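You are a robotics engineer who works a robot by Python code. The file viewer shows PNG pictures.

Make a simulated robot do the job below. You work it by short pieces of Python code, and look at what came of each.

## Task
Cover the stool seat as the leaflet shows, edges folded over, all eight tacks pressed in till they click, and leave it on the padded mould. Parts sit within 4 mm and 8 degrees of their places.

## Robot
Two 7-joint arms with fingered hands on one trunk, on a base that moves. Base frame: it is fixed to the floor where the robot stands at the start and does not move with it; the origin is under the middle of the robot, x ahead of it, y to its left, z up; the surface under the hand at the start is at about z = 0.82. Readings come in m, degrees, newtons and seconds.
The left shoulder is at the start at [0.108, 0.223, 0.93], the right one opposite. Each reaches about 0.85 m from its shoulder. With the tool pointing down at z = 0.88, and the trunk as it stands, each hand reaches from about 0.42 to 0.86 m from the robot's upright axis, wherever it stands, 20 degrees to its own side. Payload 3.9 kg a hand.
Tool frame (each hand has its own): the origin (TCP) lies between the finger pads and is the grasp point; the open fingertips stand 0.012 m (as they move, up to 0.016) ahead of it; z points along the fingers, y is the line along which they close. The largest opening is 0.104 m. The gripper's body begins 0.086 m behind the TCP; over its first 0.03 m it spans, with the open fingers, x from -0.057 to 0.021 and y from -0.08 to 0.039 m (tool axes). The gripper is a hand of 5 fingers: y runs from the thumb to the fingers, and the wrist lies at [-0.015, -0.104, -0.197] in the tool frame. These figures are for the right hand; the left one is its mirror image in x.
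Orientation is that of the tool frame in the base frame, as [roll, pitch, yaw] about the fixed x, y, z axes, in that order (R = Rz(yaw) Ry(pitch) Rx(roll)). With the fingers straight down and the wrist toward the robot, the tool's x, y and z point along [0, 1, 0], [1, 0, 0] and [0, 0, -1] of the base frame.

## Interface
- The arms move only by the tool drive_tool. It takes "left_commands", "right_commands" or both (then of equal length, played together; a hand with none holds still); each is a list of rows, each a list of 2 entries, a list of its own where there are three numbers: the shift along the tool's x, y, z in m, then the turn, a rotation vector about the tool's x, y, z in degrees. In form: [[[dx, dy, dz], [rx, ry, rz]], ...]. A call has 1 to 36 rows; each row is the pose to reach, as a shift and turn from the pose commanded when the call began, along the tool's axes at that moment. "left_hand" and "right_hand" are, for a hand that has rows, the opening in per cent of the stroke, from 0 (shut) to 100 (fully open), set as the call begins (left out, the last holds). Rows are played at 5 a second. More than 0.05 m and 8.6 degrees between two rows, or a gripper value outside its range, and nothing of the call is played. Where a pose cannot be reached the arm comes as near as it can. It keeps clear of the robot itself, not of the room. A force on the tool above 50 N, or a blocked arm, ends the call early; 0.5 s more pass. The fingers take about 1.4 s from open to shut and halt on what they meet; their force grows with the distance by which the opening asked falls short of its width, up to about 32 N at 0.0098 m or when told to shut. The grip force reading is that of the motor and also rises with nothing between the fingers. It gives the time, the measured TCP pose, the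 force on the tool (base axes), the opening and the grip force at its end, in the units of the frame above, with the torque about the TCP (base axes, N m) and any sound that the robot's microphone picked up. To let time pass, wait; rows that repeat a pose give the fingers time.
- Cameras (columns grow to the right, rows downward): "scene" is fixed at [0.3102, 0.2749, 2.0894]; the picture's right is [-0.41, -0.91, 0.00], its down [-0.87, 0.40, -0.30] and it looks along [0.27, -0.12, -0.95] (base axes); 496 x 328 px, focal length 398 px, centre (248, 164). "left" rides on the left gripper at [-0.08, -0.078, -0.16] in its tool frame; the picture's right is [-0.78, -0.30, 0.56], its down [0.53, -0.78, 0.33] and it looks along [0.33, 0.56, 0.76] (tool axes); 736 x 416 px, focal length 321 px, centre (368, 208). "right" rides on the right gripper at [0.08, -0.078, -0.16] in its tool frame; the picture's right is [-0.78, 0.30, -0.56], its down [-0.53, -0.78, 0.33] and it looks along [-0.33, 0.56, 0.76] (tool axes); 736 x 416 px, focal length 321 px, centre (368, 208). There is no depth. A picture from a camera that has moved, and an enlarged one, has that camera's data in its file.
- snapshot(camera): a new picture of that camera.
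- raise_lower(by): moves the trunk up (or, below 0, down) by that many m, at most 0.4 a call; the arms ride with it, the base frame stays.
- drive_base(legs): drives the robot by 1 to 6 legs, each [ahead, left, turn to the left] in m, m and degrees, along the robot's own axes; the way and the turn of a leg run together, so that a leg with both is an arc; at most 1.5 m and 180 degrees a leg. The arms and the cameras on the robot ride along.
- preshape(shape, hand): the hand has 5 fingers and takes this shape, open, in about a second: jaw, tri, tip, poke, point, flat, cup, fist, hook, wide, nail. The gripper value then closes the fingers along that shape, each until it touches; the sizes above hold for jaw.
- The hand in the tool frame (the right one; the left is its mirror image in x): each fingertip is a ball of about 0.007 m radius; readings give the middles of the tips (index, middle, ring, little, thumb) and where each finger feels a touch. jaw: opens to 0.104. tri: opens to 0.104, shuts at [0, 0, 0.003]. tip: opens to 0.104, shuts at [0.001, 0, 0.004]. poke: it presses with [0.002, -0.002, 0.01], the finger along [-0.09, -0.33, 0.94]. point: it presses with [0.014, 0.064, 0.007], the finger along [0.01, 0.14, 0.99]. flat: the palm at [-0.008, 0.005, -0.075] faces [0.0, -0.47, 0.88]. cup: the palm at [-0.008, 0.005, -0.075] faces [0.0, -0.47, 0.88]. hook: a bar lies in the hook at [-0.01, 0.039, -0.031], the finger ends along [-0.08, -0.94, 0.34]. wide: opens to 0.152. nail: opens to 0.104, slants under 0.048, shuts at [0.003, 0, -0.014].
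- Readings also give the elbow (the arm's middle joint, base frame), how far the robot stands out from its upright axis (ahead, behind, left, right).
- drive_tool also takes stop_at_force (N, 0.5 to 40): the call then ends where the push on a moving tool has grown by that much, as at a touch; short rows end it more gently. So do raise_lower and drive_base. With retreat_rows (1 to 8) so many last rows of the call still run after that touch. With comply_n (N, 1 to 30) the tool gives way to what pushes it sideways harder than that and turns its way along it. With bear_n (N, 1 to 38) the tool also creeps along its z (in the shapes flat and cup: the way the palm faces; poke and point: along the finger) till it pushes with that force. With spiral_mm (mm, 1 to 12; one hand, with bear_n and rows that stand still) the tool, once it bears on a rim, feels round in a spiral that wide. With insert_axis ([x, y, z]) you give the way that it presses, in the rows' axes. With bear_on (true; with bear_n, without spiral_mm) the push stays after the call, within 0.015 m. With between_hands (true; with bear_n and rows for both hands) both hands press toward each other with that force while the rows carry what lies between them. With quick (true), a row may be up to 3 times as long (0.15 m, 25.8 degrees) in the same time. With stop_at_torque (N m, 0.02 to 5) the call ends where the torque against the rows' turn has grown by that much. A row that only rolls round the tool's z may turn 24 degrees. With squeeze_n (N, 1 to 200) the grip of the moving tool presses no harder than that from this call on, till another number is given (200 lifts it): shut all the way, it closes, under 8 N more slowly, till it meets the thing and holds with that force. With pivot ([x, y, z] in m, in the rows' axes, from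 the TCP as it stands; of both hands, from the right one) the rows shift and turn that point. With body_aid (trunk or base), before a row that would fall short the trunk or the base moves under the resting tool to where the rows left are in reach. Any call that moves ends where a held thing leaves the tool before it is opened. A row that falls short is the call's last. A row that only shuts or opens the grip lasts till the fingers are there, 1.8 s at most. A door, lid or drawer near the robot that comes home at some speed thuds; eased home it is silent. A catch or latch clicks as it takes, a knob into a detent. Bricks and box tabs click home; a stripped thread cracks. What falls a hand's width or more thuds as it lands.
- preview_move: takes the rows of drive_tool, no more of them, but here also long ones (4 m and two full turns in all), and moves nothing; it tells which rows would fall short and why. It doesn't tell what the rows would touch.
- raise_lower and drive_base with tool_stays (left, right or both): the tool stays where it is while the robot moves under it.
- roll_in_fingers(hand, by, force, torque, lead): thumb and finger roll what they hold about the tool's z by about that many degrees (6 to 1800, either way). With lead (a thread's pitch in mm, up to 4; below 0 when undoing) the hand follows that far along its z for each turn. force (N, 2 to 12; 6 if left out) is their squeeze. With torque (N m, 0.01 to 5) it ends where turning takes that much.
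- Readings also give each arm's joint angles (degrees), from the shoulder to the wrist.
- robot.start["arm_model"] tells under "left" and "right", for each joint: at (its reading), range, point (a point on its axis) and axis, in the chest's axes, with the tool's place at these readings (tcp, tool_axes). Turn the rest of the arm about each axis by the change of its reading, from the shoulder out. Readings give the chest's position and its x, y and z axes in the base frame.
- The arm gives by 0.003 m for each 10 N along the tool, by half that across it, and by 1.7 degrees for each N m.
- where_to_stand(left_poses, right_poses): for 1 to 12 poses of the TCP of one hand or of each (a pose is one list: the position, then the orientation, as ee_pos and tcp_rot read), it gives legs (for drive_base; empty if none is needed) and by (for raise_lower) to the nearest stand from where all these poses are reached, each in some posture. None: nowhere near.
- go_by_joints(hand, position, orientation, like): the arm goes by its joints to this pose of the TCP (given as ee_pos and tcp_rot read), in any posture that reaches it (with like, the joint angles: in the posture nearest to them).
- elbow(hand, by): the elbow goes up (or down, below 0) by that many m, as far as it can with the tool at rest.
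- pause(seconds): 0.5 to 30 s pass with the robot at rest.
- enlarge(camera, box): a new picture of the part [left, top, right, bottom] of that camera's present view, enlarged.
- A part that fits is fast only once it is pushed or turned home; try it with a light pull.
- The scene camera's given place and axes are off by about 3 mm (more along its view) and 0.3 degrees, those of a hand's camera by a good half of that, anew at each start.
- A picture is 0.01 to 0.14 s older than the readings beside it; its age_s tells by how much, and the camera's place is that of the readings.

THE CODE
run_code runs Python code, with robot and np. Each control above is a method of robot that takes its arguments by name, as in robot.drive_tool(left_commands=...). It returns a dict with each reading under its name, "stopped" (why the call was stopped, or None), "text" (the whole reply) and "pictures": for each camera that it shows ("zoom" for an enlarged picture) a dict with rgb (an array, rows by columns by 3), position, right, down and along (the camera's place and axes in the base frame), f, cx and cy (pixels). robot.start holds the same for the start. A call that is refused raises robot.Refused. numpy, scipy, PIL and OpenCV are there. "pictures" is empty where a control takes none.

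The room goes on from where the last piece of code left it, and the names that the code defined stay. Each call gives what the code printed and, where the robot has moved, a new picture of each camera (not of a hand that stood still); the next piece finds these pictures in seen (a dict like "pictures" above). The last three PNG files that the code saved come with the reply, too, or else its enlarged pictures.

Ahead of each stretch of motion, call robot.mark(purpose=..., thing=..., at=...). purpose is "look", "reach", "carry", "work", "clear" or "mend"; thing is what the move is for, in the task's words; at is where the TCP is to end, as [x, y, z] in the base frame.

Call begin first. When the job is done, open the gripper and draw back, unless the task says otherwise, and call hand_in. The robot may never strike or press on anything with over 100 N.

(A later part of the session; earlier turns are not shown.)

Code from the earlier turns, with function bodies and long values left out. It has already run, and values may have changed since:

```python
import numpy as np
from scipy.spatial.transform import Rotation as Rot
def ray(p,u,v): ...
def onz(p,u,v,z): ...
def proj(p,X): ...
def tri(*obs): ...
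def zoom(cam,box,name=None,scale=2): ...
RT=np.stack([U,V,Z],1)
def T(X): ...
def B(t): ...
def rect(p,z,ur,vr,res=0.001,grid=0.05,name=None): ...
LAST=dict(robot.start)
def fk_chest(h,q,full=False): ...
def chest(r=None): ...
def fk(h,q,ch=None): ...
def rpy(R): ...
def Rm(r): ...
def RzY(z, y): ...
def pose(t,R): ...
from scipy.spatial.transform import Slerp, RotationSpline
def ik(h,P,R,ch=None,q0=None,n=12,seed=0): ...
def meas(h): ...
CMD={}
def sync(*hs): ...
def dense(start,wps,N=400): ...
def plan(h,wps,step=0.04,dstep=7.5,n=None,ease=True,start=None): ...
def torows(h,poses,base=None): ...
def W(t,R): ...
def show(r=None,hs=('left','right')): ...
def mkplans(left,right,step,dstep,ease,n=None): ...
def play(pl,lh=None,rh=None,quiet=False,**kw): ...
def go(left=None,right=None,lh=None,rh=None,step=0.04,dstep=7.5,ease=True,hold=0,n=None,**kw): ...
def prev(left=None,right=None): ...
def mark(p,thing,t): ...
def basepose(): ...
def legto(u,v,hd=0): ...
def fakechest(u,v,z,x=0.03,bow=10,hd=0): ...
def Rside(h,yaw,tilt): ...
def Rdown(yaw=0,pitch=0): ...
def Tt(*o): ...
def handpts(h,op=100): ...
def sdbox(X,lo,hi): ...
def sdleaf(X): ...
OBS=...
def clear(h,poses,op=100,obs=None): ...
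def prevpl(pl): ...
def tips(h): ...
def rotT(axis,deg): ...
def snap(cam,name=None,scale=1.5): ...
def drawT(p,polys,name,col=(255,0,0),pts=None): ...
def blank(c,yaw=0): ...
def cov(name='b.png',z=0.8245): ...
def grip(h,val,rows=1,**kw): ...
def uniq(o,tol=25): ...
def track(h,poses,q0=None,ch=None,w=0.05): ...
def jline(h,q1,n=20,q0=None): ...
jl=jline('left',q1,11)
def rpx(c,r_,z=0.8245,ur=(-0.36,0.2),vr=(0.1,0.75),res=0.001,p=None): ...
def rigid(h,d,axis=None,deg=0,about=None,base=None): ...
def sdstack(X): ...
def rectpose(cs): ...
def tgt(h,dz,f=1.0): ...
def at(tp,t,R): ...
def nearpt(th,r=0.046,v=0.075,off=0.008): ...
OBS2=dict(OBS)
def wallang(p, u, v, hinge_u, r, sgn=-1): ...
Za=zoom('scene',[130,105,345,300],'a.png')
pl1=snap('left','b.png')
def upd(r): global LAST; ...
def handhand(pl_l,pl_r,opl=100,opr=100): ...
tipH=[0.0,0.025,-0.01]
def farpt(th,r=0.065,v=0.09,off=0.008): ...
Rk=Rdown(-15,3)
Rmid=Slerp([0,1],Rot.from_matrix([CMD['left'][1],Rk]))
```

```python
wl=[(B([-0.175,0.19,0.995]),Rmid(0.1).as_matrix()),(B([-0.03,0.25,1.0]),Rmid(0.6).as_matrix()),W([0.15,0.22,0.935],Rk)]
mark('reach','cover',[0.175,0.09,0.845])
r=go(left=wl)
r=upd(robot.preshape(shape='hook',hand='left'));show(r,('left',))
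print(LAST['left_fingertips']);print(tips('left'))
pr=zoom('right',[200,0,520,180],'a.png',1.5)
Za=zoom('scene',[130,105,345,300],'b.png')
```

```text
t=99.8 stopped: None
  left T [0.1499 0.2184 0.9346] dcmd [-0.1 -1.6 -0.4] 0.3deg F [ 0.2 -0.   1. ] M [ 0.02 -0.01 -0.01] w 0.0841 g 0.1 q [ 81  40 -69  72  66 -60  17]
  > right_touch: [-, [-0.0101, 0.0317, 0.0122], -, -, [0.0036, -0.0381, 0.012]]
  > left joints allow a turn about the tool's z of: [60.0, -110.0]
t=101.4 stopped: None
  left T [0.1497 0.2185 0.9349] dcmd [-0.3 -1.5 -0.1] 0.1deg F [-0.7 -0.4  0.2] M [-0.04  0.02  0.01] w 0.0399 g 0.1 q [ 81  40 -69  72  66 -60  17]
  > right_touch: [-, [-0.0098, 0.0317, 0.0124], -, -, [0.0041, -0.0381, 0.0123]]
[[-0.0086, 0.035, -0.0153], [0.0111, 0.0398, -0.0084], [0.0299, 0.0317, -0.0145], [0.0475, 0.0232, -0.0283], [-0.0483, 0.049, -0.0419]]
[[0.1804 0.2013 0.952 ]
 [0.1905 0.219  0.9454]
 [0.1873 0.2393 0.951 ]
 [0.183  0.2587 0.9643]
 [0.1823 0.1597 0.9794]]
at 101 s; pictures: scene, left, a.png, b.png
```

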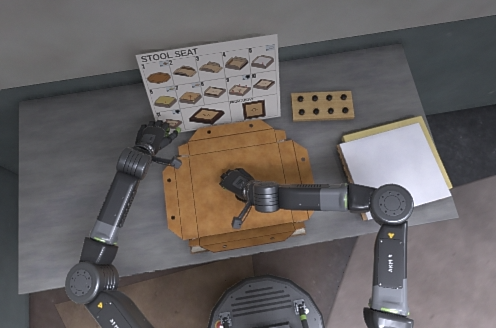

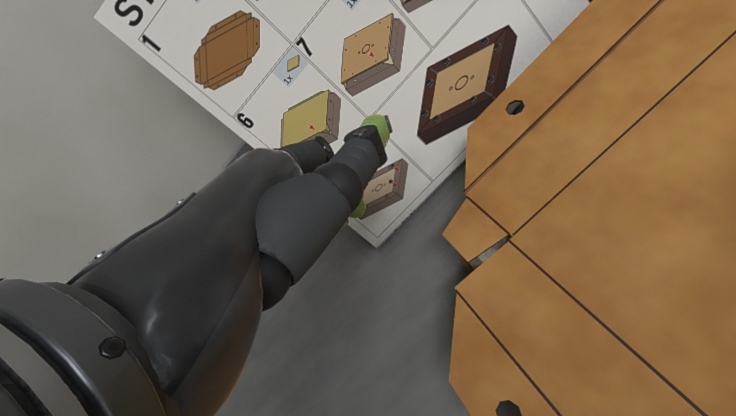

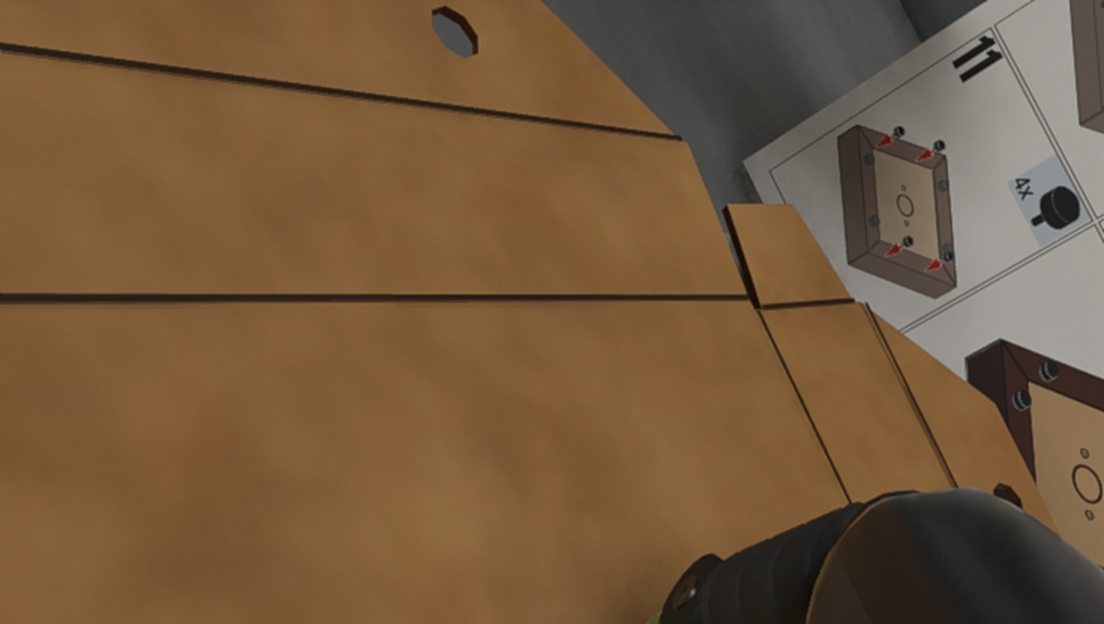

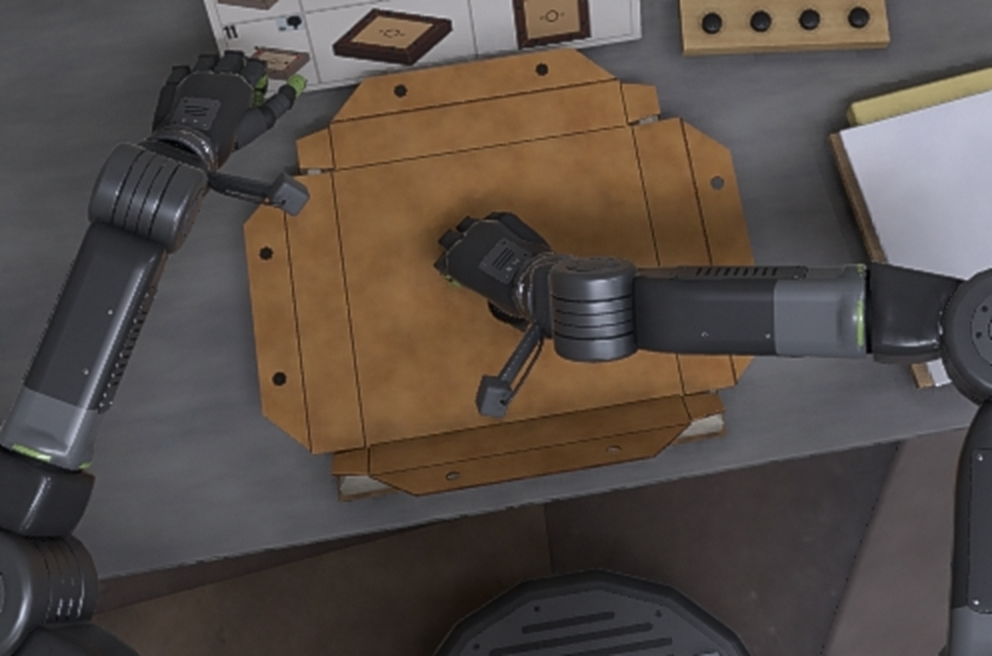

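```python
print(wallang(Za,613,450,-0.130,0.070),wallang(Za,452,476,-0.130,0.070))
L=seen['left']
print('far flap hole',T(onz(L,515,107,0.873)),T(onz(Za,401,91,0.873)),'corner',T(onz(L,510,237,0.873)),T(onz(Za,333,170,0.873)),'flap corner',T(onz(L,468,128,0.873)))
print('leaflet corner',T(onz(L,379,248,0.8235)))
```

```text
[(49.1, [-0.1759, -0.067, 0.9249]), (-61.3, [-0.1636, -0.0761, 0.8107])] [(50.1, [-0.1749, 0.0731, 0.9257]), (-62.5, [-0.1623, 0.0778, 0.81])]
far flap hole [0.2057 0.0726 0.873 ] [0.2058 0.0698 0.873 ] corner [0.1337 0.1492 0.873 ] [0.1357 0.1453 0.873 ] flap corner [0.2246 0.1049 0.873 ]
leaflet corner [0.2381 0.2418 0.8235]
at 101 s; pictures: none, as the robot has not moved
```

```python
sync('left')
Rk=rotT([1,0,0],-14)@Rdown(-13,3)
iH=np.array(LAST['left_fingertips'][0]);ftH=np.array(LAST['left_fingertips'])
print((ftH-iH)@Rk.T@RT)
hk=[]
for x,yy,zz_ in ftH[:4]:
    hk+= [[x,yy,zz_,0.007],[x,yy+0.018,zz_-0.006,0.009],[x,yy+0.024,zz_-0.032,0.010]]
hk=np.array(hk)
def clearpts(hp,poses,obs):
    res={}
    for i,(P,R) in enumerate(poses):
        X=T(P+hp[:,:3]@R.T)
        for k,f in obs.items():
            d=f(X)-hp[:,3];j=d.argmin()
            if k not in res or d[j]<res[k][0]: res[k]=(round(float(d[j]),4),i,hp[j,:3].round(3).tolist())
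    print(res)
wl=[at(iH,[0.198,0.185,0.90],Rk),at(iH,[0.202,0.165,0.858],Rk),at(iH,[0.204,0.125,0.857],Rk),at(iH,[0.204,0.082,0.857],Rk)]
pl=mkplans(wl,None,0.02,6,True)
clearpts(hk,pl['left'],OBS);handhand(pl['left'],[CMD['right']],60,50);prevpl(pl)
arc=[at(iH,farpt(t,r=0.069-0.006*min(t,90)/90,v=0.082),Rk) for t in range(0,121,10)]
handhand(arc,[CMD['right']],60,50);prev(left=wl+arc)
```

```text
[[ 0.      0.      0.    ]
 [ 0.0095  0.0159 -0.0108]
 [ 0.0055  0.0369 -0.0102]
 [ 0.0005  0.0588 -0.0019]
 [ 0.0033 -0.0337  0.0365]]
{'table': (0.0152, 11, [0.011, 0.04, -0.008]), 'mould': (0.0291, 4, [-0.009, 0.035, -0.015]), 'leaflet': (0.0149, 11, [0.011, 0.058, -0.014]), 'stack': (0.4186, 11, [-0.009, 0.053, -0.021])}
hand-hand (0.0398, 11, [-0.085, -0.085, -0.17], [0.003, 0.018, -0.088])
every row is in reach
hand-hand (0.0323, 12, [-0.0, -0.04, -0.009], [0.01, 0.048, -0.035])
every row is in reach
left fingertips at the last pose, as now bent (base frame): [[0.723, 0.224, 0.929], [0.737, 0.236, 0.919], [0.738, 0.257, 0.92], [0.739, 0.281, 0.927], [0.717, 0.19, 0.967]]
at 101 s; pictures: scene
```

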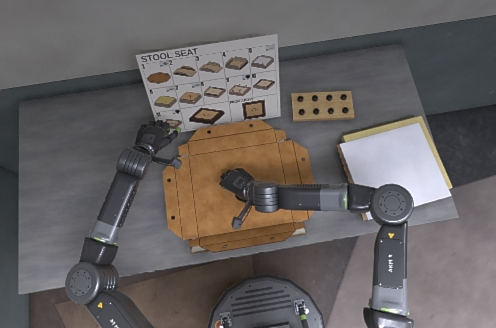

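```python
wl=[at(iH,[0.2,0.185,0.90],Rk),at(iH,[0.208,0.16,0.860],Rk)]
r=go(left=wl,step=0.02,ease=False,quiet=True)
r=go(left=[at(iH,[0.2105,0.12,0.858],Rk),at(iH,[0.2105,0.085,0.858],Rk)],step=0.005,ease=False,stop_at_force=4)
print(tips('left'))
Za=zoom('scene',[130,105,345,300],'b.png')
```

```text
t=106.8 stopped: None
  left T [0.1791 0.0971 0.8366] dcmd [-0.1  0.7 -0.9] 0.3deg F [ 1.8  1.2 -1.3] M [-0.05  0.09  0.06] w 0.0397 g 0.1 q [ 71  25 -68  59  64 -44  24]
  > left_touch: [[-0.012, 0.0465, -0.0342], -, -, -, -]
  > right_touch: [-, [-0.0092, 0.0312, 0.0121], -, -, -]
  > left joints allow a turn about the tool's z of: [50.0, -80.0]
[[0.2094 0.0863 0.8567]
 [0.2156 0.1029 0.8489]
 [0.2149 0.1207 0.8484]
 [0.2088 0.1439 0.8572]
 [0.2123 0.051  0.894 ]]
at 107 s; pictures: scene, left, b.png
```

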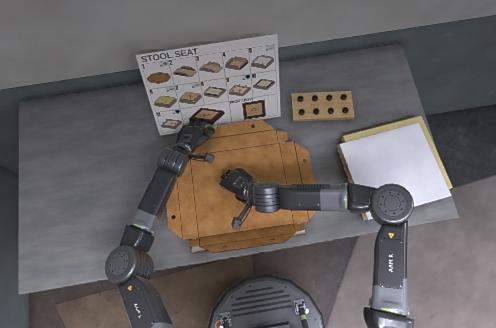

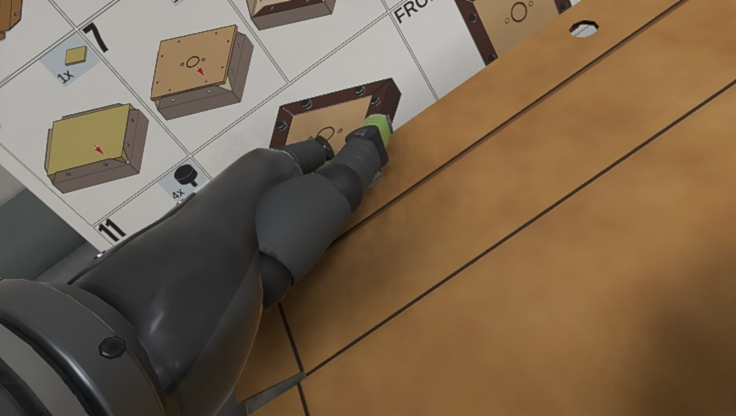

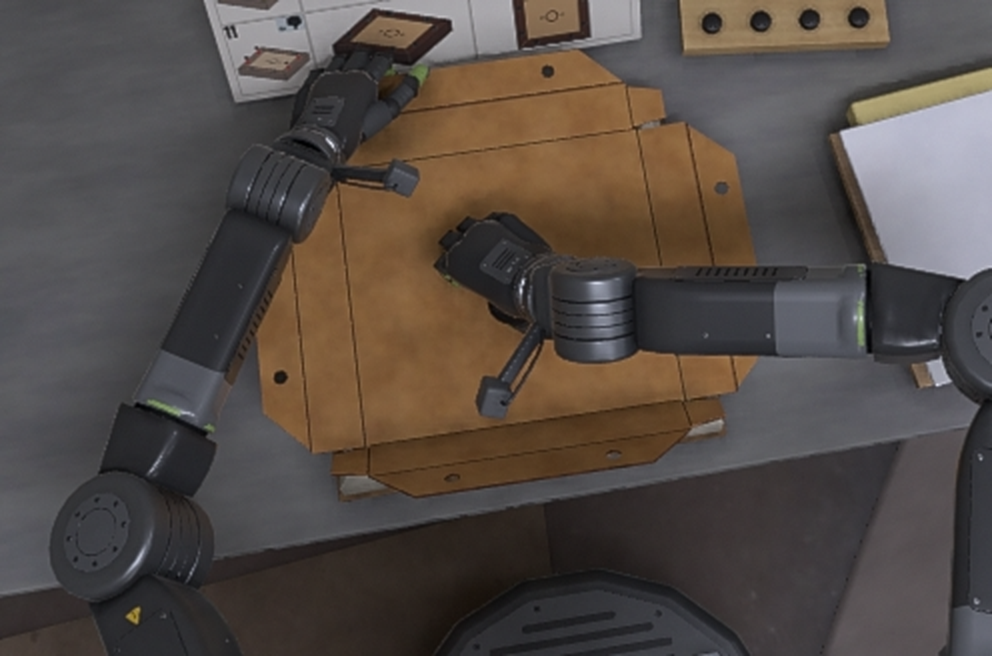

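```python
rr=lambda t: np.interp(t,[0,20,70,120],[0.0785,0.077,0.068,0.066])
arc=[at(iH,farpt(t,r=rr(t),v=0.085),Rk) for t in (-2,3,10,19,29,40,51,62,73)]
hr=rigid('right',[0,0,-0.002])
mark('work','cover',T(at(iH,farpt(120,r=0.066,v=0.085),Rk)[0]))
r=play({'left':arc,'right':[hr]*len(arc)})
Za=zoom('scene',[130,105,345,300],'b.png')
```

```text
t=109.1 stopped: None
  left T [0.1318 0.0974 0.9138] dcmd [ 0.2  1.  -0.3] 0.4deg F [ 1.4 -0.5  0.5] M [-0.04  0.04  0.03] w 0.0397 g 0.1 q [ 76  34 -68  79  61 -54  37]
  right T [-0.0172  0.0217  0.8829] dcmd [-1.  -0.3  3.8] 0.1deg F [-1.1 -0.8  7.8] M [-0.   -0.02 -0.07] w 0.0526 g 0.1 q [  99   20 -106   98 -116   48 -129]
  > left_touch: [[-0.0103, 0.0272, -0.0184], -, -, -, -]
  > right_touch: [-, [-0.0094, 0.0334, 0.0121], -, -, [0.0043, -0.0382, 0.0129]]
  > left joints allow a turn about the tool's z of: [80.0, -110.0]
  > right joints allow a turn about the tool's z of: [130.0, -20.0]
at 109 s; pictures: scene, left, b.png
```

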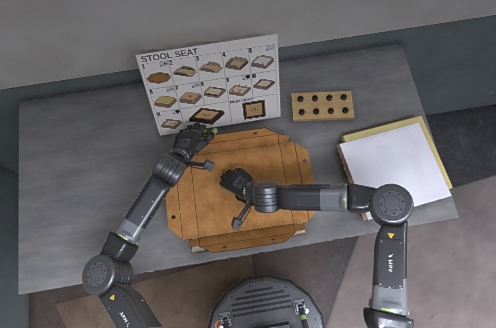

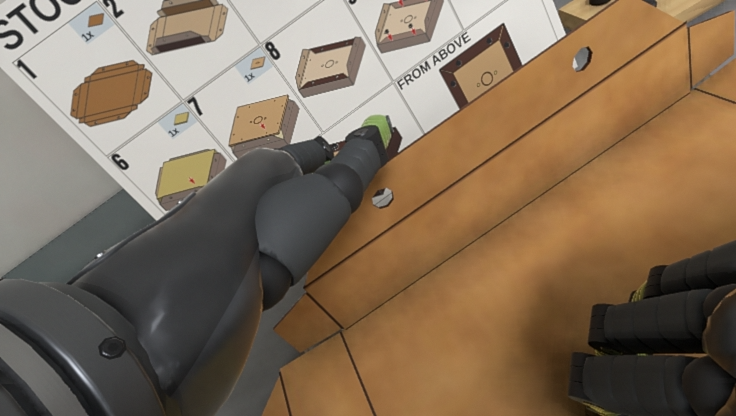

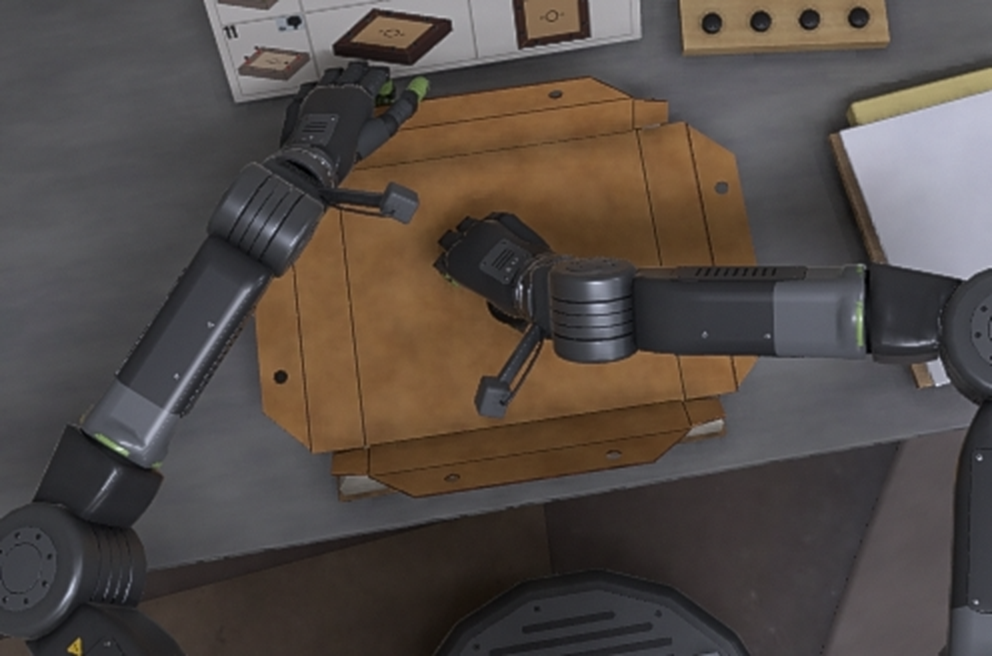

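```python
arc=[at(iH,farpt(t,r=rr(t),v=0.085),Rk) for t in (82,92,102,111,118,122)]
r=play({'left':arc})
Zb=zoom('scene',[130,105,345,300],'a.png')
mark('clear','cover',[0.16,0.17,0.94])
arc=[at(iH,farpt(t,r=0.069,v=0.085),Rk) for t in (112,98,84,70)]+[at(iH,p,Rk) for p in([0.183,0.09,0.935],[0.195,0.11,0.94],[0.195,0.14,0.95],[0.192,0.16,0.957],[0.19,0.167,0.96])]
r=play({'left':arc})
Za=zoom('scene',[130,105,345,300],'b.png')
```

```text
t=111.0 stopped: None
  left T [0.0755 0.0974 0.9113] dcmd [-0.5  1.  -0.4] 0.4deg F [0.6 0.7 0.6] M [-0.01  0.02 -0.03] w 0.0397 g 0.1 q [ 73  41 -69  95  56 -57  46]
  > left_touch: [[-0.0119, 0.0284, -0.0088], -, -, -, -]
  > right_touch: [-, [-0.0111, 0.0317, 0.0126], -, -, [0.0033, -0.038, 0.0122]]
  > left joints allow a turn about the tool's z of: [120.0, -150.0]
t=114.1 stopped: None
  left T [0.1585 0.1789 0.9388] dcmd [-0.1  0.5 -0.7] 0.6deg F [ 0.5  0.  -0.4] M [-0.01 -0.03 -0.01] w 0.0397 g 0.1 q [ 78  38 -65  70  73 -54  20]
  > right_touch: [[0.0095, 0.0348, 0.012], [-0.0084, 0.0317, 0.0129], -, -, [0.0038, -0.0383, 0.0112]]
  > left joints allow a turn about the tool's z of: [60.0, -100.0]
at 114 s; pictures: scene, left, a.png, b.png
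```

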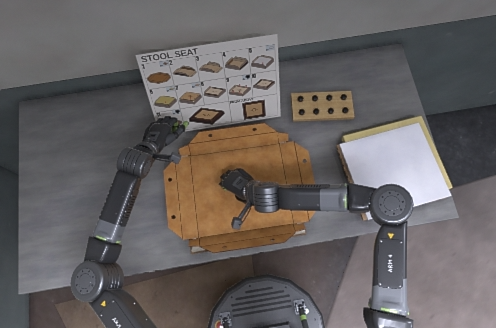

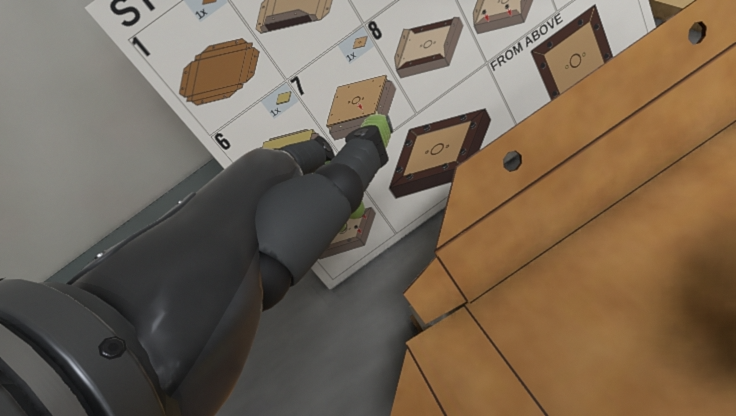

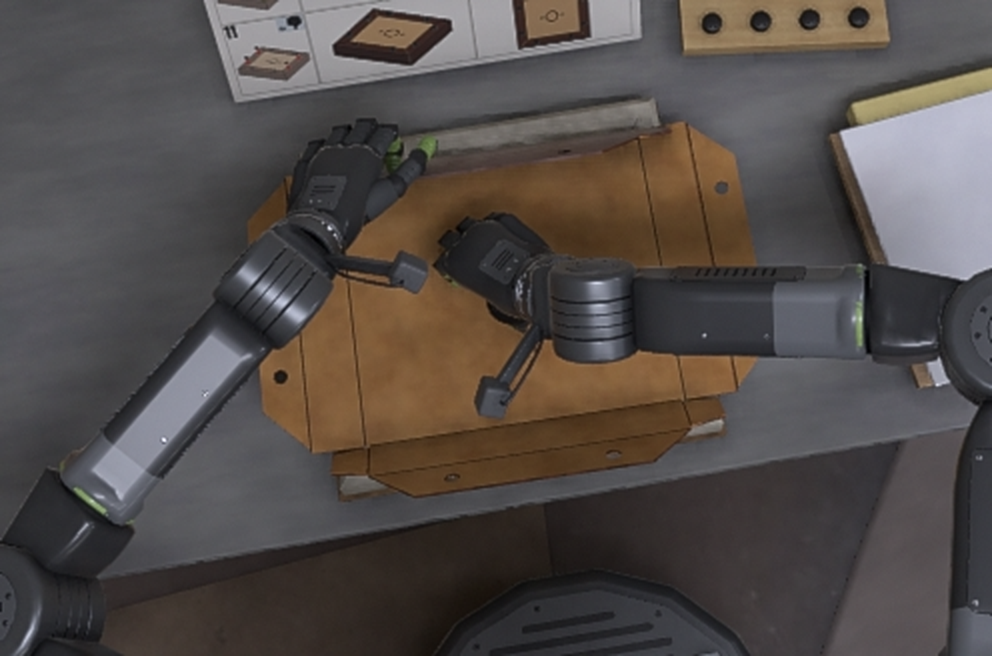

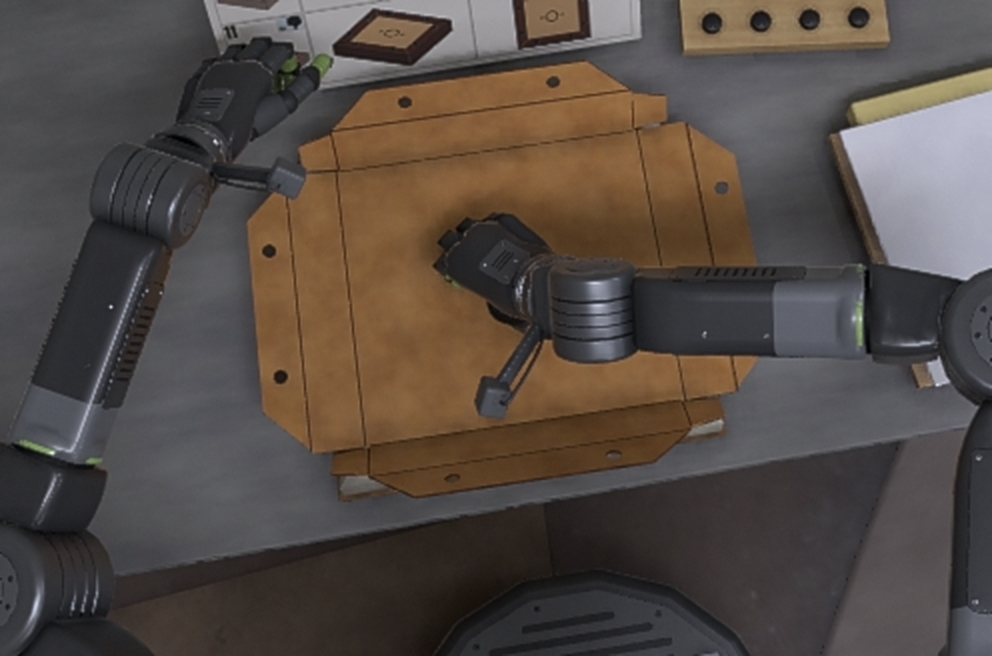

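```python
L=seen['left']
cs=np.array([T(onz(Za,u,v,0.873)) for u,v in((636,129),(337,171),(365,448),(684,401))]);print(cs,rectpose(cs))
print('far holes',Tt((Za,405,102),(L,512,160)),Tt((Za,553,82),(L,697,33)))
print('held',wallang(Zb,566,152,0.133,0.070,1),'now',wallang(Za,553,82,0.133,0.070,1),wallang(Za,405,102,0.135,0.070,1))
print('near',wallang(Za,614,455,-0.1335,0.070),wallang(Za,452,478,-0.129,0.070))
print('tab tip',Tt((Za,299,148),(L,404,294)),'root top',Tt((Za,331,133),(L,437,256)),'corner',Tt((Za,337,171),(L,467,304)))
```

```text
[[ 0.1289 -0.1495  0.873 ]
 [ 0.1341  0.1417  0.873 ]
 [-0.1317  0.1489  0.873 ]
 [-0.1375 -0.143   0.873 ]] (array([-0.0016, -0.0005,  0.873 ]), np.float64(-1.4805265886011312), np.float64(-1.0791608991191357), np.float64(0.2662031573606531), np.float64(0.29156752534445407))
far holes (array([0.1727, 0.0656, 0.9231]), [0.0006, 0.0006]) (array([ 0.1674, -0.0741,  0.9267]), [0.0014, 0.0014])
held [(121.3, [0.0966, -0.0735, 0.9318]), (-83.4, [0.1411, -0.0845, 0.8025])] now [(61.9, [0.166, -0.0733, 0.9338]), (-17.7, [0.1996, -0.0804, 0.8507])] [(60.7, [0.1693, 0.0655, 0.9331]), (-16.3, [0.2021, 0.0683, 0.8523])]
near [(48.2, [-0.1802, -0.0672, 0.9243]), (-60.1, [-0.1684, -0.0761, 0.8113])] [(47.5, [-0.1763, 0.0734, 0.9236]), (-59.7, [-0.1643, 0.078, 0.8116])]
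tab tip (array([0.1686, 0.1775, 0.8608]), [0.0011, 0.0011]) root top (array([0.1685, 0.1411, 0.8838]), [0.001, 0.001]) corner (array([0.1368, 0.1432, 0.8594]), [0.002, 0.002])
at 114 s; pictures: none, as the robot has not moved
```

```python
mark('reach','cover',[0.155,0.168,0.89])
r=upd(robot.preshape(shape='poke',hand='left'));show(r,('left',))
print(LAST['left_fingertips']);print(tips('left'))
plf=snap('left','a.png')
```

```text
t=115.7 stopped: None
  left T [0.1588 0.1794 0.9393] dcmd [ 0.2  1.  -0.2] 0.5deg F [-0.1  0.2  1. ] M [-0.   -0.02 -0.02] w 0.0 g 0.1 q [ 78  38 -65  70  73 -54  20]
  > right_touch: [-, [-0.0086, 0.0321, 0.0117], -, -, [0.0041, -0.0386, 0.0124]]
[[-0.0021, 0.0022, 0.0041], [0.009, -0.0033, -0.0421], [0.0253, -0.0071, -0.0491], [0.0383, -0.0079, -0.0573], [-0.0112, 0.0008, -0.0381]]
[[0.1607 0.1759 0.9361]
 [0.1555 0.1991 0.9776]
 [0.1552 0.2171 0.9801]
 [0.157  0.2316 0.985 ]
 [0.155  0.1782 0.9788]]
at 116 s; pictures: scene, left, a.png
```

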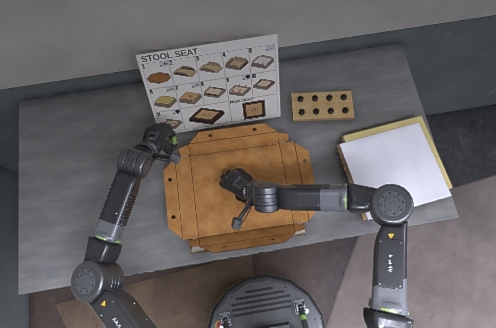

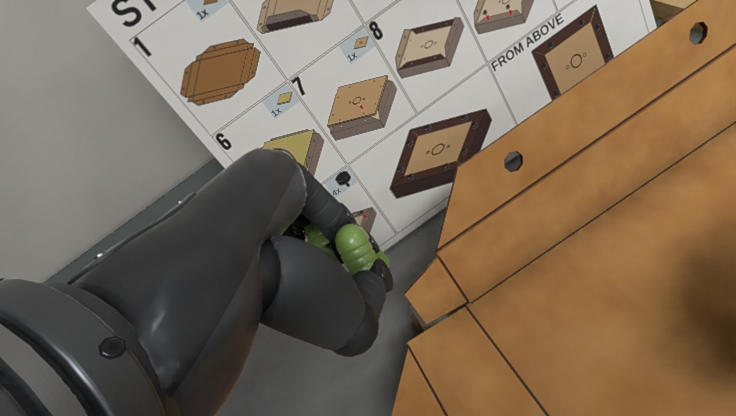

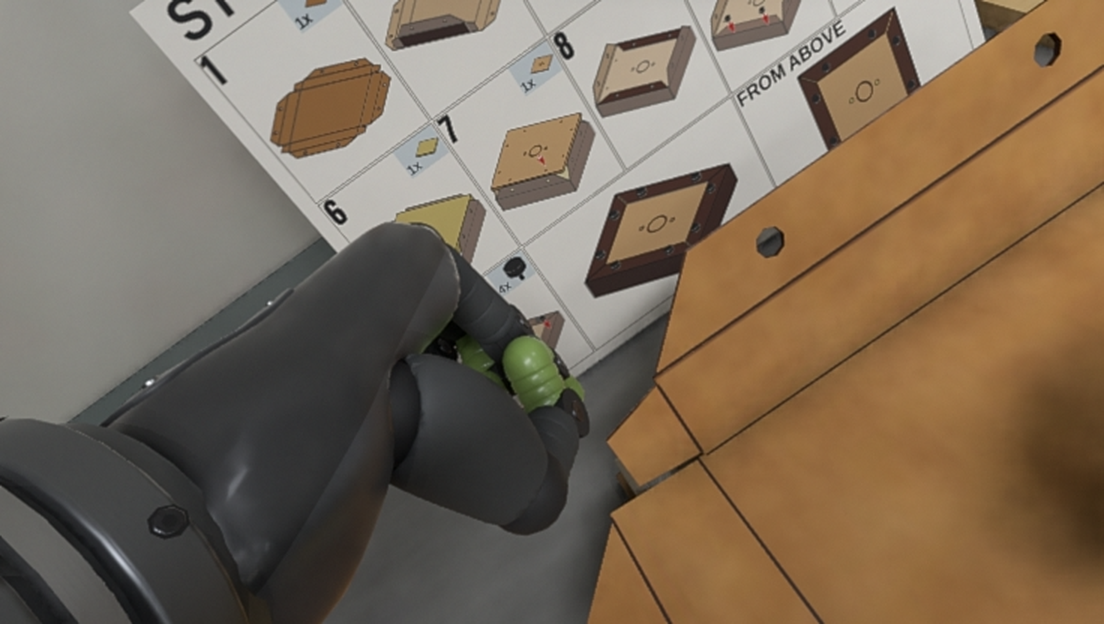

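```python
sync('left')
iP=np.array([-0.0021,0.0022,0.0041])
def tabpt(C,su,sv,th,phi,s=0.021,rho=0.021,off=0.008,dn=0.0):
    t=np.radians(th);p=np.radians(phi)
    l=rho*np.cos(p)+off*np.sin(p);n=rho*np.sin(p)-off*np.cos(p)+dn
    return [C[0]+su*(s*np.cos(t)-n*np.sin(t)),C[1]+sv*l,0.873+s*np.sin(t)+n*np.cos(t)]
C=(0.1335,0.146)
pts=[[0.171,0.170,0.915],[0.168,0.169,0.889]]+[tabpt(C,1,1,62+min(max(p,0),60)*0.1,p) for p in(-10,15,40,65,90,115,135,148)]
print(np.array(pts))
Rk2=CMD['left'][1]
r=go(left=[at(iP,p,Rk2) for p in pts[:2]],step=0.015,ease=False,quiet=True)
mark('work','cover',pts[-1])
r=play({'left':[at(iP,p,Rk2) for p in pts[2:]]})
plf=snap('left','a.png')
Za=zoom('scene',[150,115,250,181],'b.png')
```

```text
[[0.171  0.17   0.915 ]
 [0.168  0.169  0.889 ]
 [0.1535 0.1653 0.8861]
 [0.1449 0.1684 0.8908]
 [0.1353 0.1672 0.8952]
 [0.1269 0.1621 0.8983]
 [0.1219 0.154  0.9003]
 [0.1206 0.1444 0.9009]
 [0.1224 0.1368 0.9002]
 [0.1248 0.1324 0.8992]]
t=119.1 stopped: None
  left T [0.1226 0.1343 0.9024] dcmd [-0.3 -1.6 -0. ] 0.1deg F [0.3 0.9 0.2] M [ 0.01 -0.02 -0.01] w 0.0 g 0.0 q [ 73  39 -68  82  63 -52  33]
  > left_touch: [[-0.005, 0.001, 0.0101], -, -, -, -]
  > right_touch: [-, [-0.0098, 0.0313, 0.0131], -, -, [0.0042, -0.0373, 0.0117]]
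  > left joints allow a turn about the tool's z of: [80.0, -120.0]
at 119 s; pictures: scene, left, a.png, b.png
```

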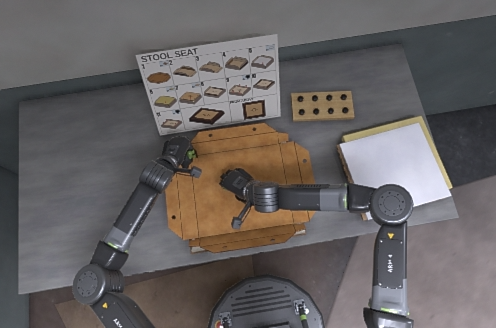

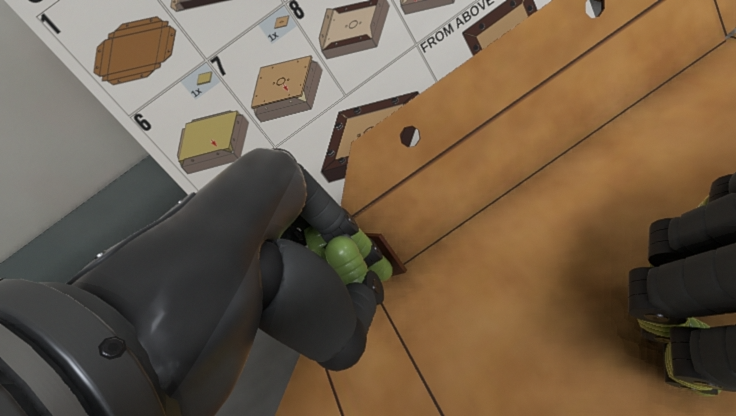

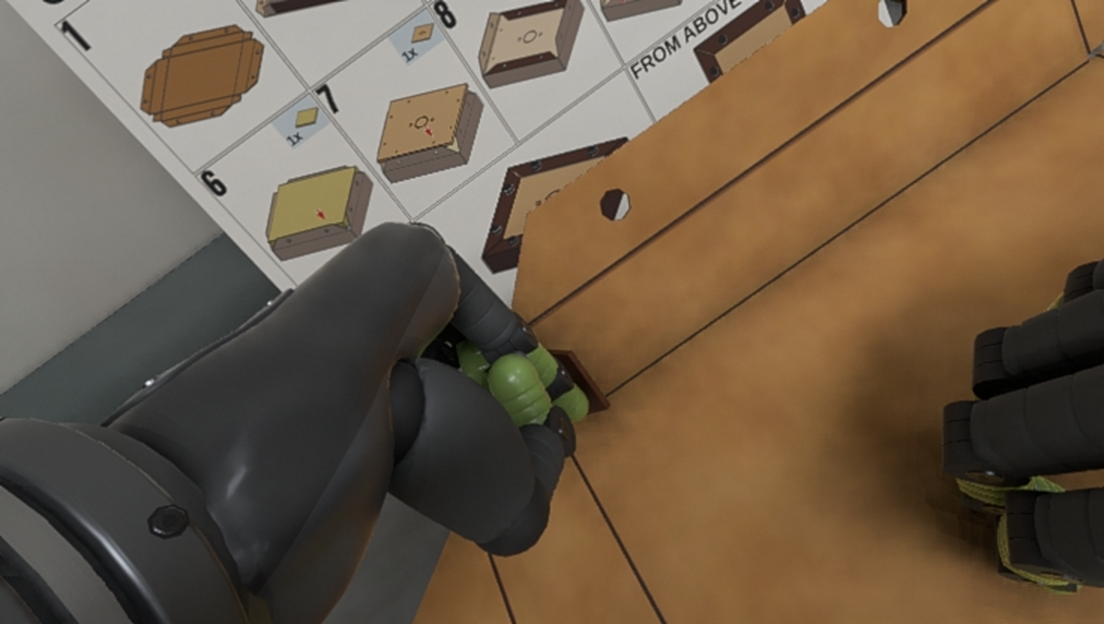

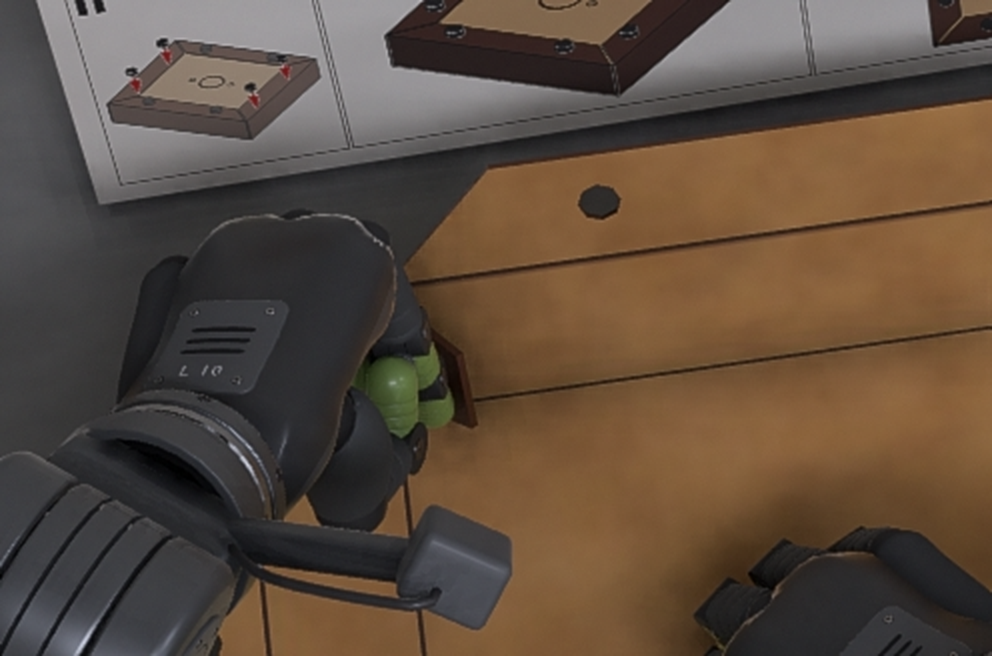

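```python
Rn=Rdown(-55,25)
Cn=(-0.133,0.152)
ptsn=[[-0.180,0.176,0.915],[-0.176,0.175,0.887]]+[tabpt(Cn,-1,1,50+min(max(p,0),60)*0.12,p) for p in(-15,15,40,65,90,115,135,150)]
ptsn[2][0]-=0.004;ptsn[2][2]=0.885
print(np.array(ptsn))
wl=[at(iP,[0.118,0.155,0.903],Rk2),at(iP,[0.11,0.185,0.915],Rk2),at(iP,[-0.02,0.215,0.95],Rdown(-35,12)),at(iP,[-0.16,0.195,0.94],Rn),at(iP,ptsn[0],Rn),at(iP,ptsn[1],Rn)]
pl=mkplans(wl,None,0.035,7,True);prevpl(pl);prev(left=wl+[at(iP,p,Rn) for p in ptsn[2:]])
handhand([at(iP,p,Rn) for p in ptsn],[CMD['right']],0,50)
mark('reach','cover',ptsn[1])
r=play(pl)
plf=snap('left','a.png')
Za=zoom('scene',[130,105,345,300],'b.png')
```

```text
[[-0.18    0.176   0.915 ]
 [-0.176   0.175   0.887 ]
 [-0.1606  0.1702  0.885 ]
 [-0.1478  0.1744  0.8881]
 [-0.1391  0.1732  0.8944]
 [-0.1312  0.1681  0.8991]
 [-0.1267  0.16    0.902 ]
 [-0.1255  0.1504  0.9028]
 [-0.1271  0.1428  0.9018]
 [-0.1297  0.1378  0.9001]]
every row is in reach
every row is in reach
left fingertips at the last pose, as now bent (base frame): [[0.502, 0.342, 0.901], [0.506, 0.366, 0.945], [0.519, 0.378, 0.95], [0.529, 0.387, 0.956], [0.493, 0.36, 0.939]]
hand-hand (0.0875, 9, [-0.01, 0.028, -0.08], [0.085, -0.085, -0.17])
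t=122.4 stopped: None
  left T [-0.1757  0.1761  0.8894] dcmd [ 0.7 -3.2 -0.4] 0.6deg F [0.5 0.  0. ] M [ 0.04  0.02 -0.06] w 0.0 g 0.0 q [ 48  90 -71 135 100 -11 -32]
  > right_touch: [-, [-0.0093, 0.0328, 0.0117], -, -, [0.0043, -0.0389, 0.0128]]
  > left joints allow a turn about the tool's z of: [0.0, 0.0]
at 122 s; pictures: scene, left, a.png, b.png
```

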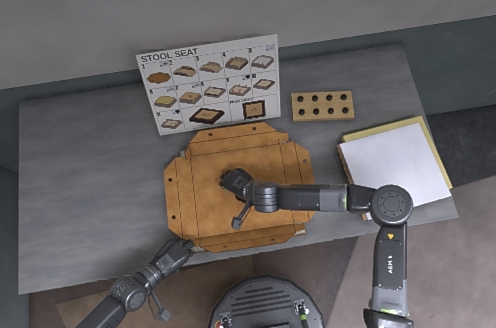

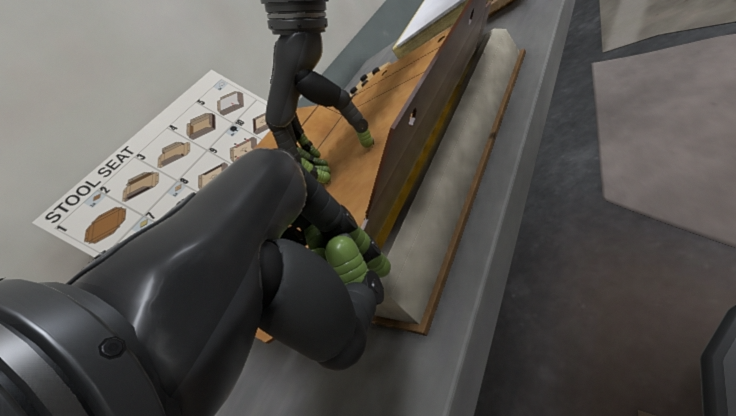

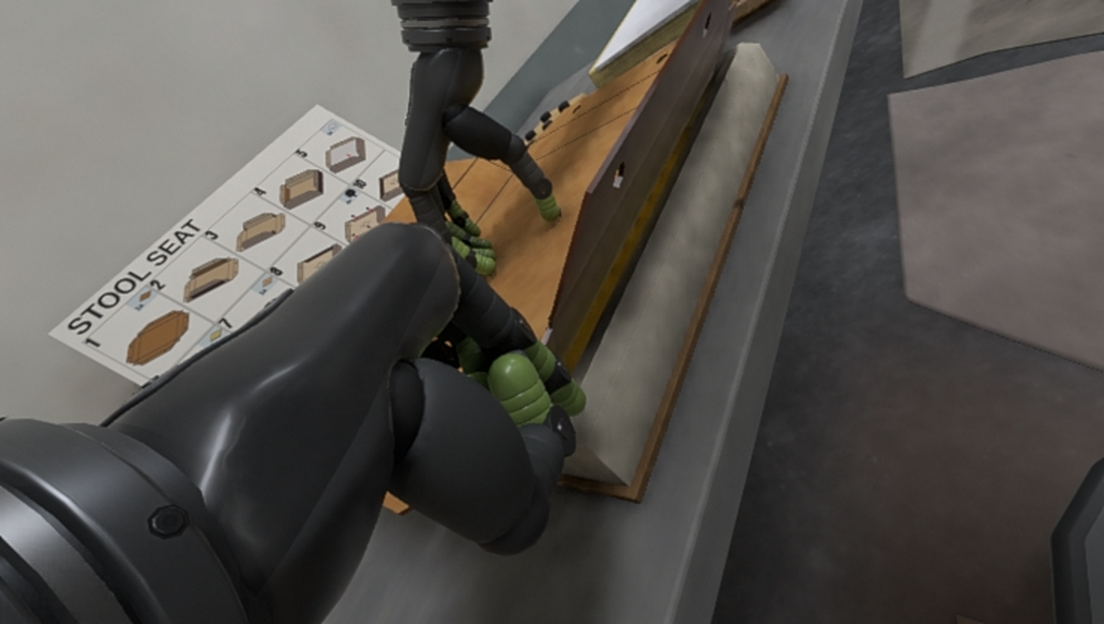

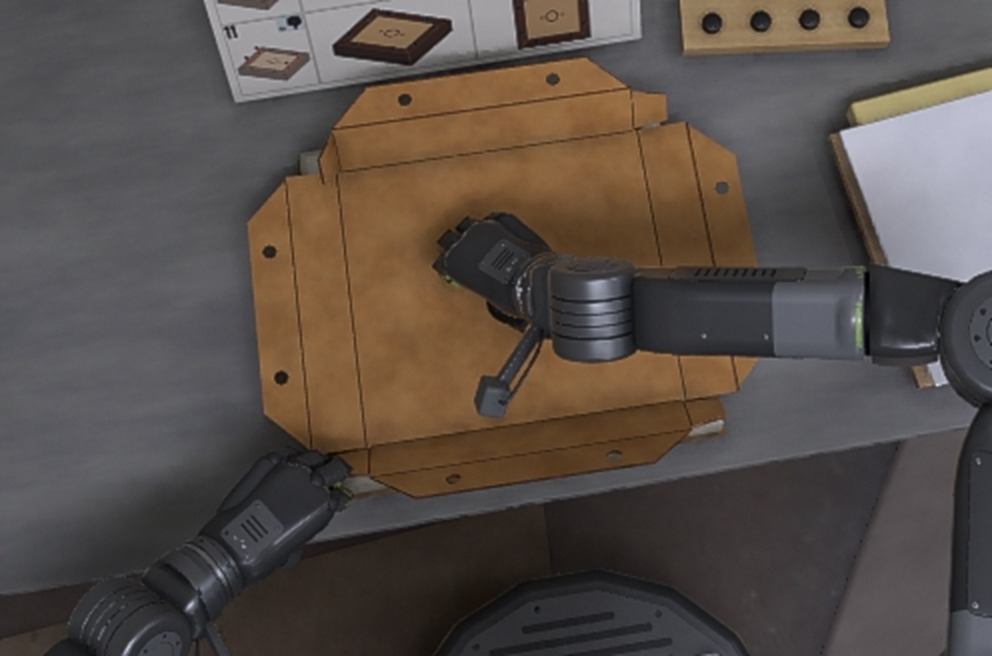

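```python
sync('left')
mark('work','cover',ptsn[-1])
r=play({'left':[at(iP,np.array(p)-[0,0.002,0],Rn) for p in ptsn[2:]]})
plf=snap('left','a.png')
Za=zoom('scene',[165,205,265,271],'b.png')
```

```text
t=125.2 stopped: None
  left T [-0.1316  0.1404  0.9024] dcmd [-1.4  0.3 -0.5] 0.2deg F [ 0.1  0.2 -0.1] M [ 0.01 -0.02  0.  ] w 0.0 g 0.1 q [ 57  79 -72 131  78 -18  -6]
  > left_touch: [[-0.0051, 0.0037, 0.0103], -, -, -, -]
  > right_touch: [-, [-0.0121, 0.0333, 0.0128], -, -, [0.0024, -0.0388, 0.0116]]
  > left joints allow a turn about the tool's z of: [0.0, 0.0]
at 125 s; pictures: scene, left, a.png, b.png
```

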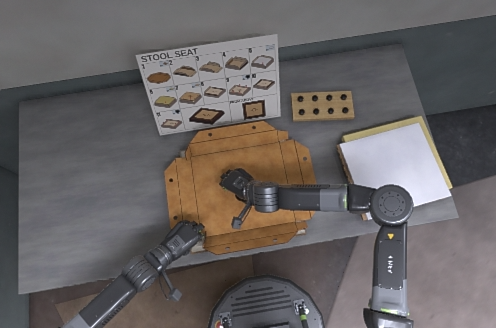

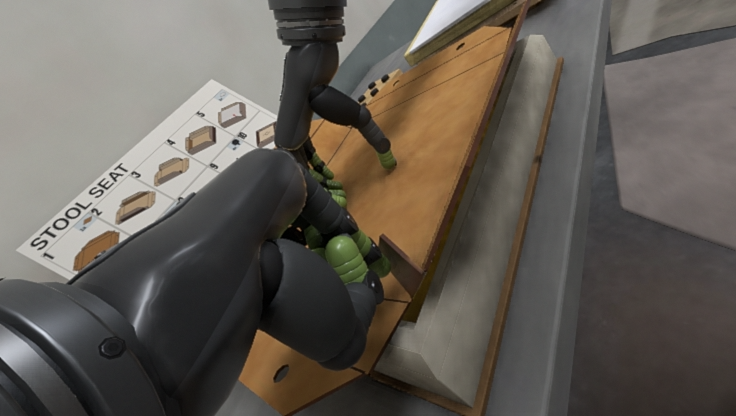

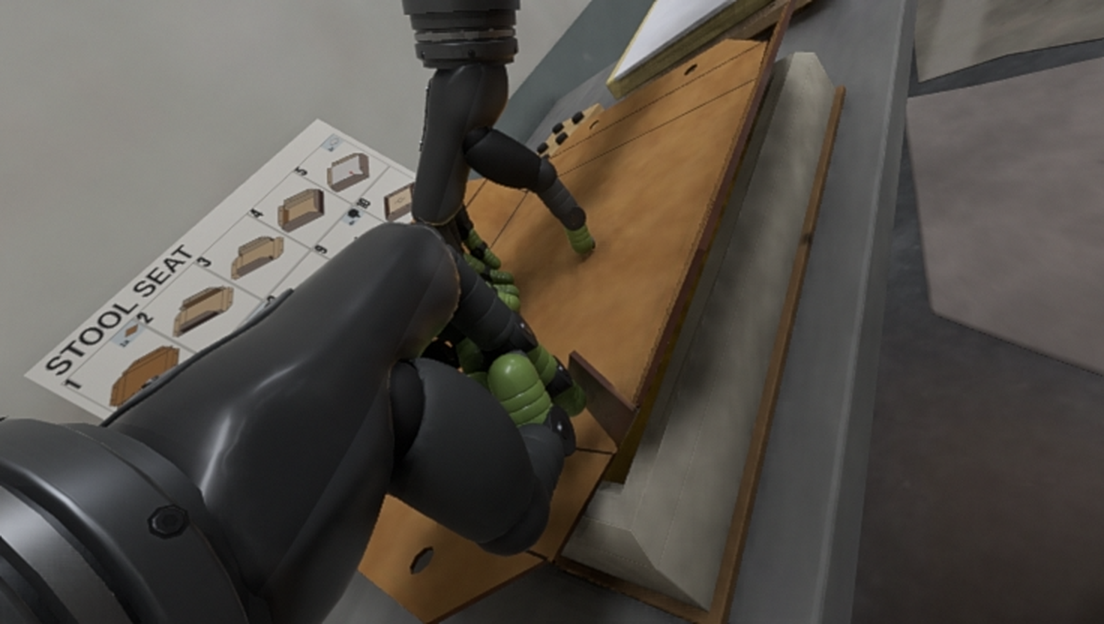

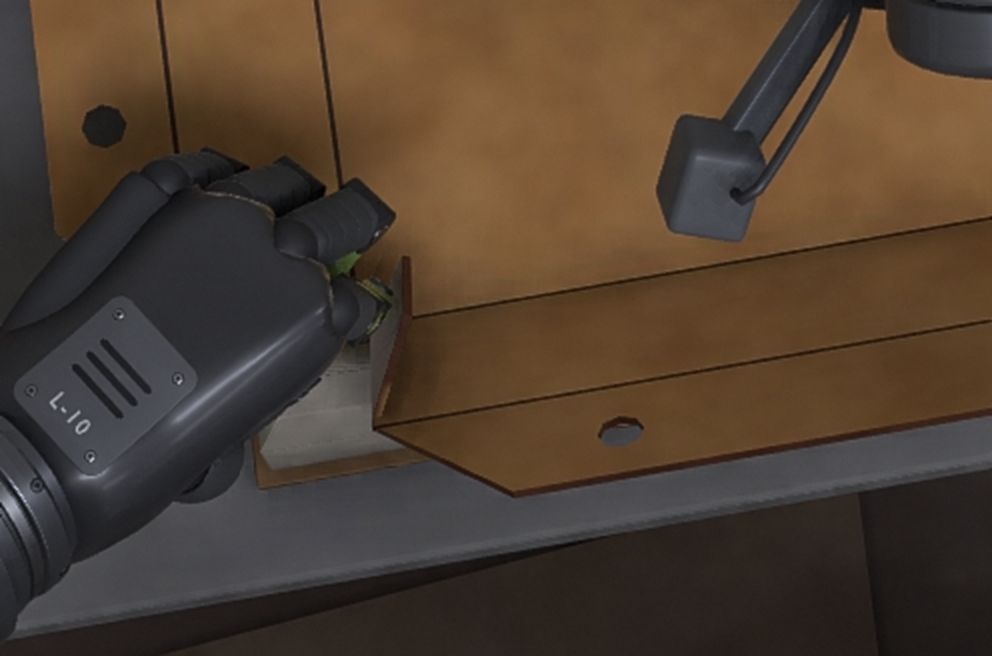

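```python
r=play({'left':[rigid('left',[-0.0015,-0.005,-0.001])]},quiet=True)
mark('reach','cover',[0.0,0.06,0.884])
RkR=rotT([1,0,0],14)@Rdown(13,3)
RhL=Rdown(-25)
wl=[rigid('left',[0.006,0.022,0.008]),rigid('left',[0.015,0.03,0.04]),W([-0.04,0.12,0.96],Rdown(-35,8))]
wr=[rigid('right',[0,0,0.025]),W([0.04,-0.08,0.965],Rdown(28,2)),W([0.15,-0.175,0.955],RkR)]
pl=mkplans(wl,wr,0.035,7,True);handhand(pl['left'],pl['right'],0,50);prevpl(pl)
OBS2['farwall']=lambda X:sdbox(X,[0.133,-0.13,0.87],[0.18,0.13,0.95])
clear('right',pl['right'][3:],50,OBS2)
```

```text
hand-hand (0.0994, 0, [-0.01, 0.028, -0.08], [0.085, -0.085, -0.17])
every row is in reach
right 8 {'table': (0.1176, 7, [0.0, -0.033, 0.003]), 'mould': (0.0707, 7, [0.0, -0.033, 0.003]), 'leaflet': (0.1035, 7, [-0.028, 0.033, 0.0]), 'stack': (0.1569, 7, [-0.043, 0.033, -0.015]), 'cover': (0.0686, 7, [0.0, -0.033, 0.003]), 'nearwall': (0.1046, 0, [0.0, -0.04, -0.033]), 'farwall': (0.0053, 4, [-0.011, 0.033, 0.004])}
at 126 s; pictures: scene, left
```

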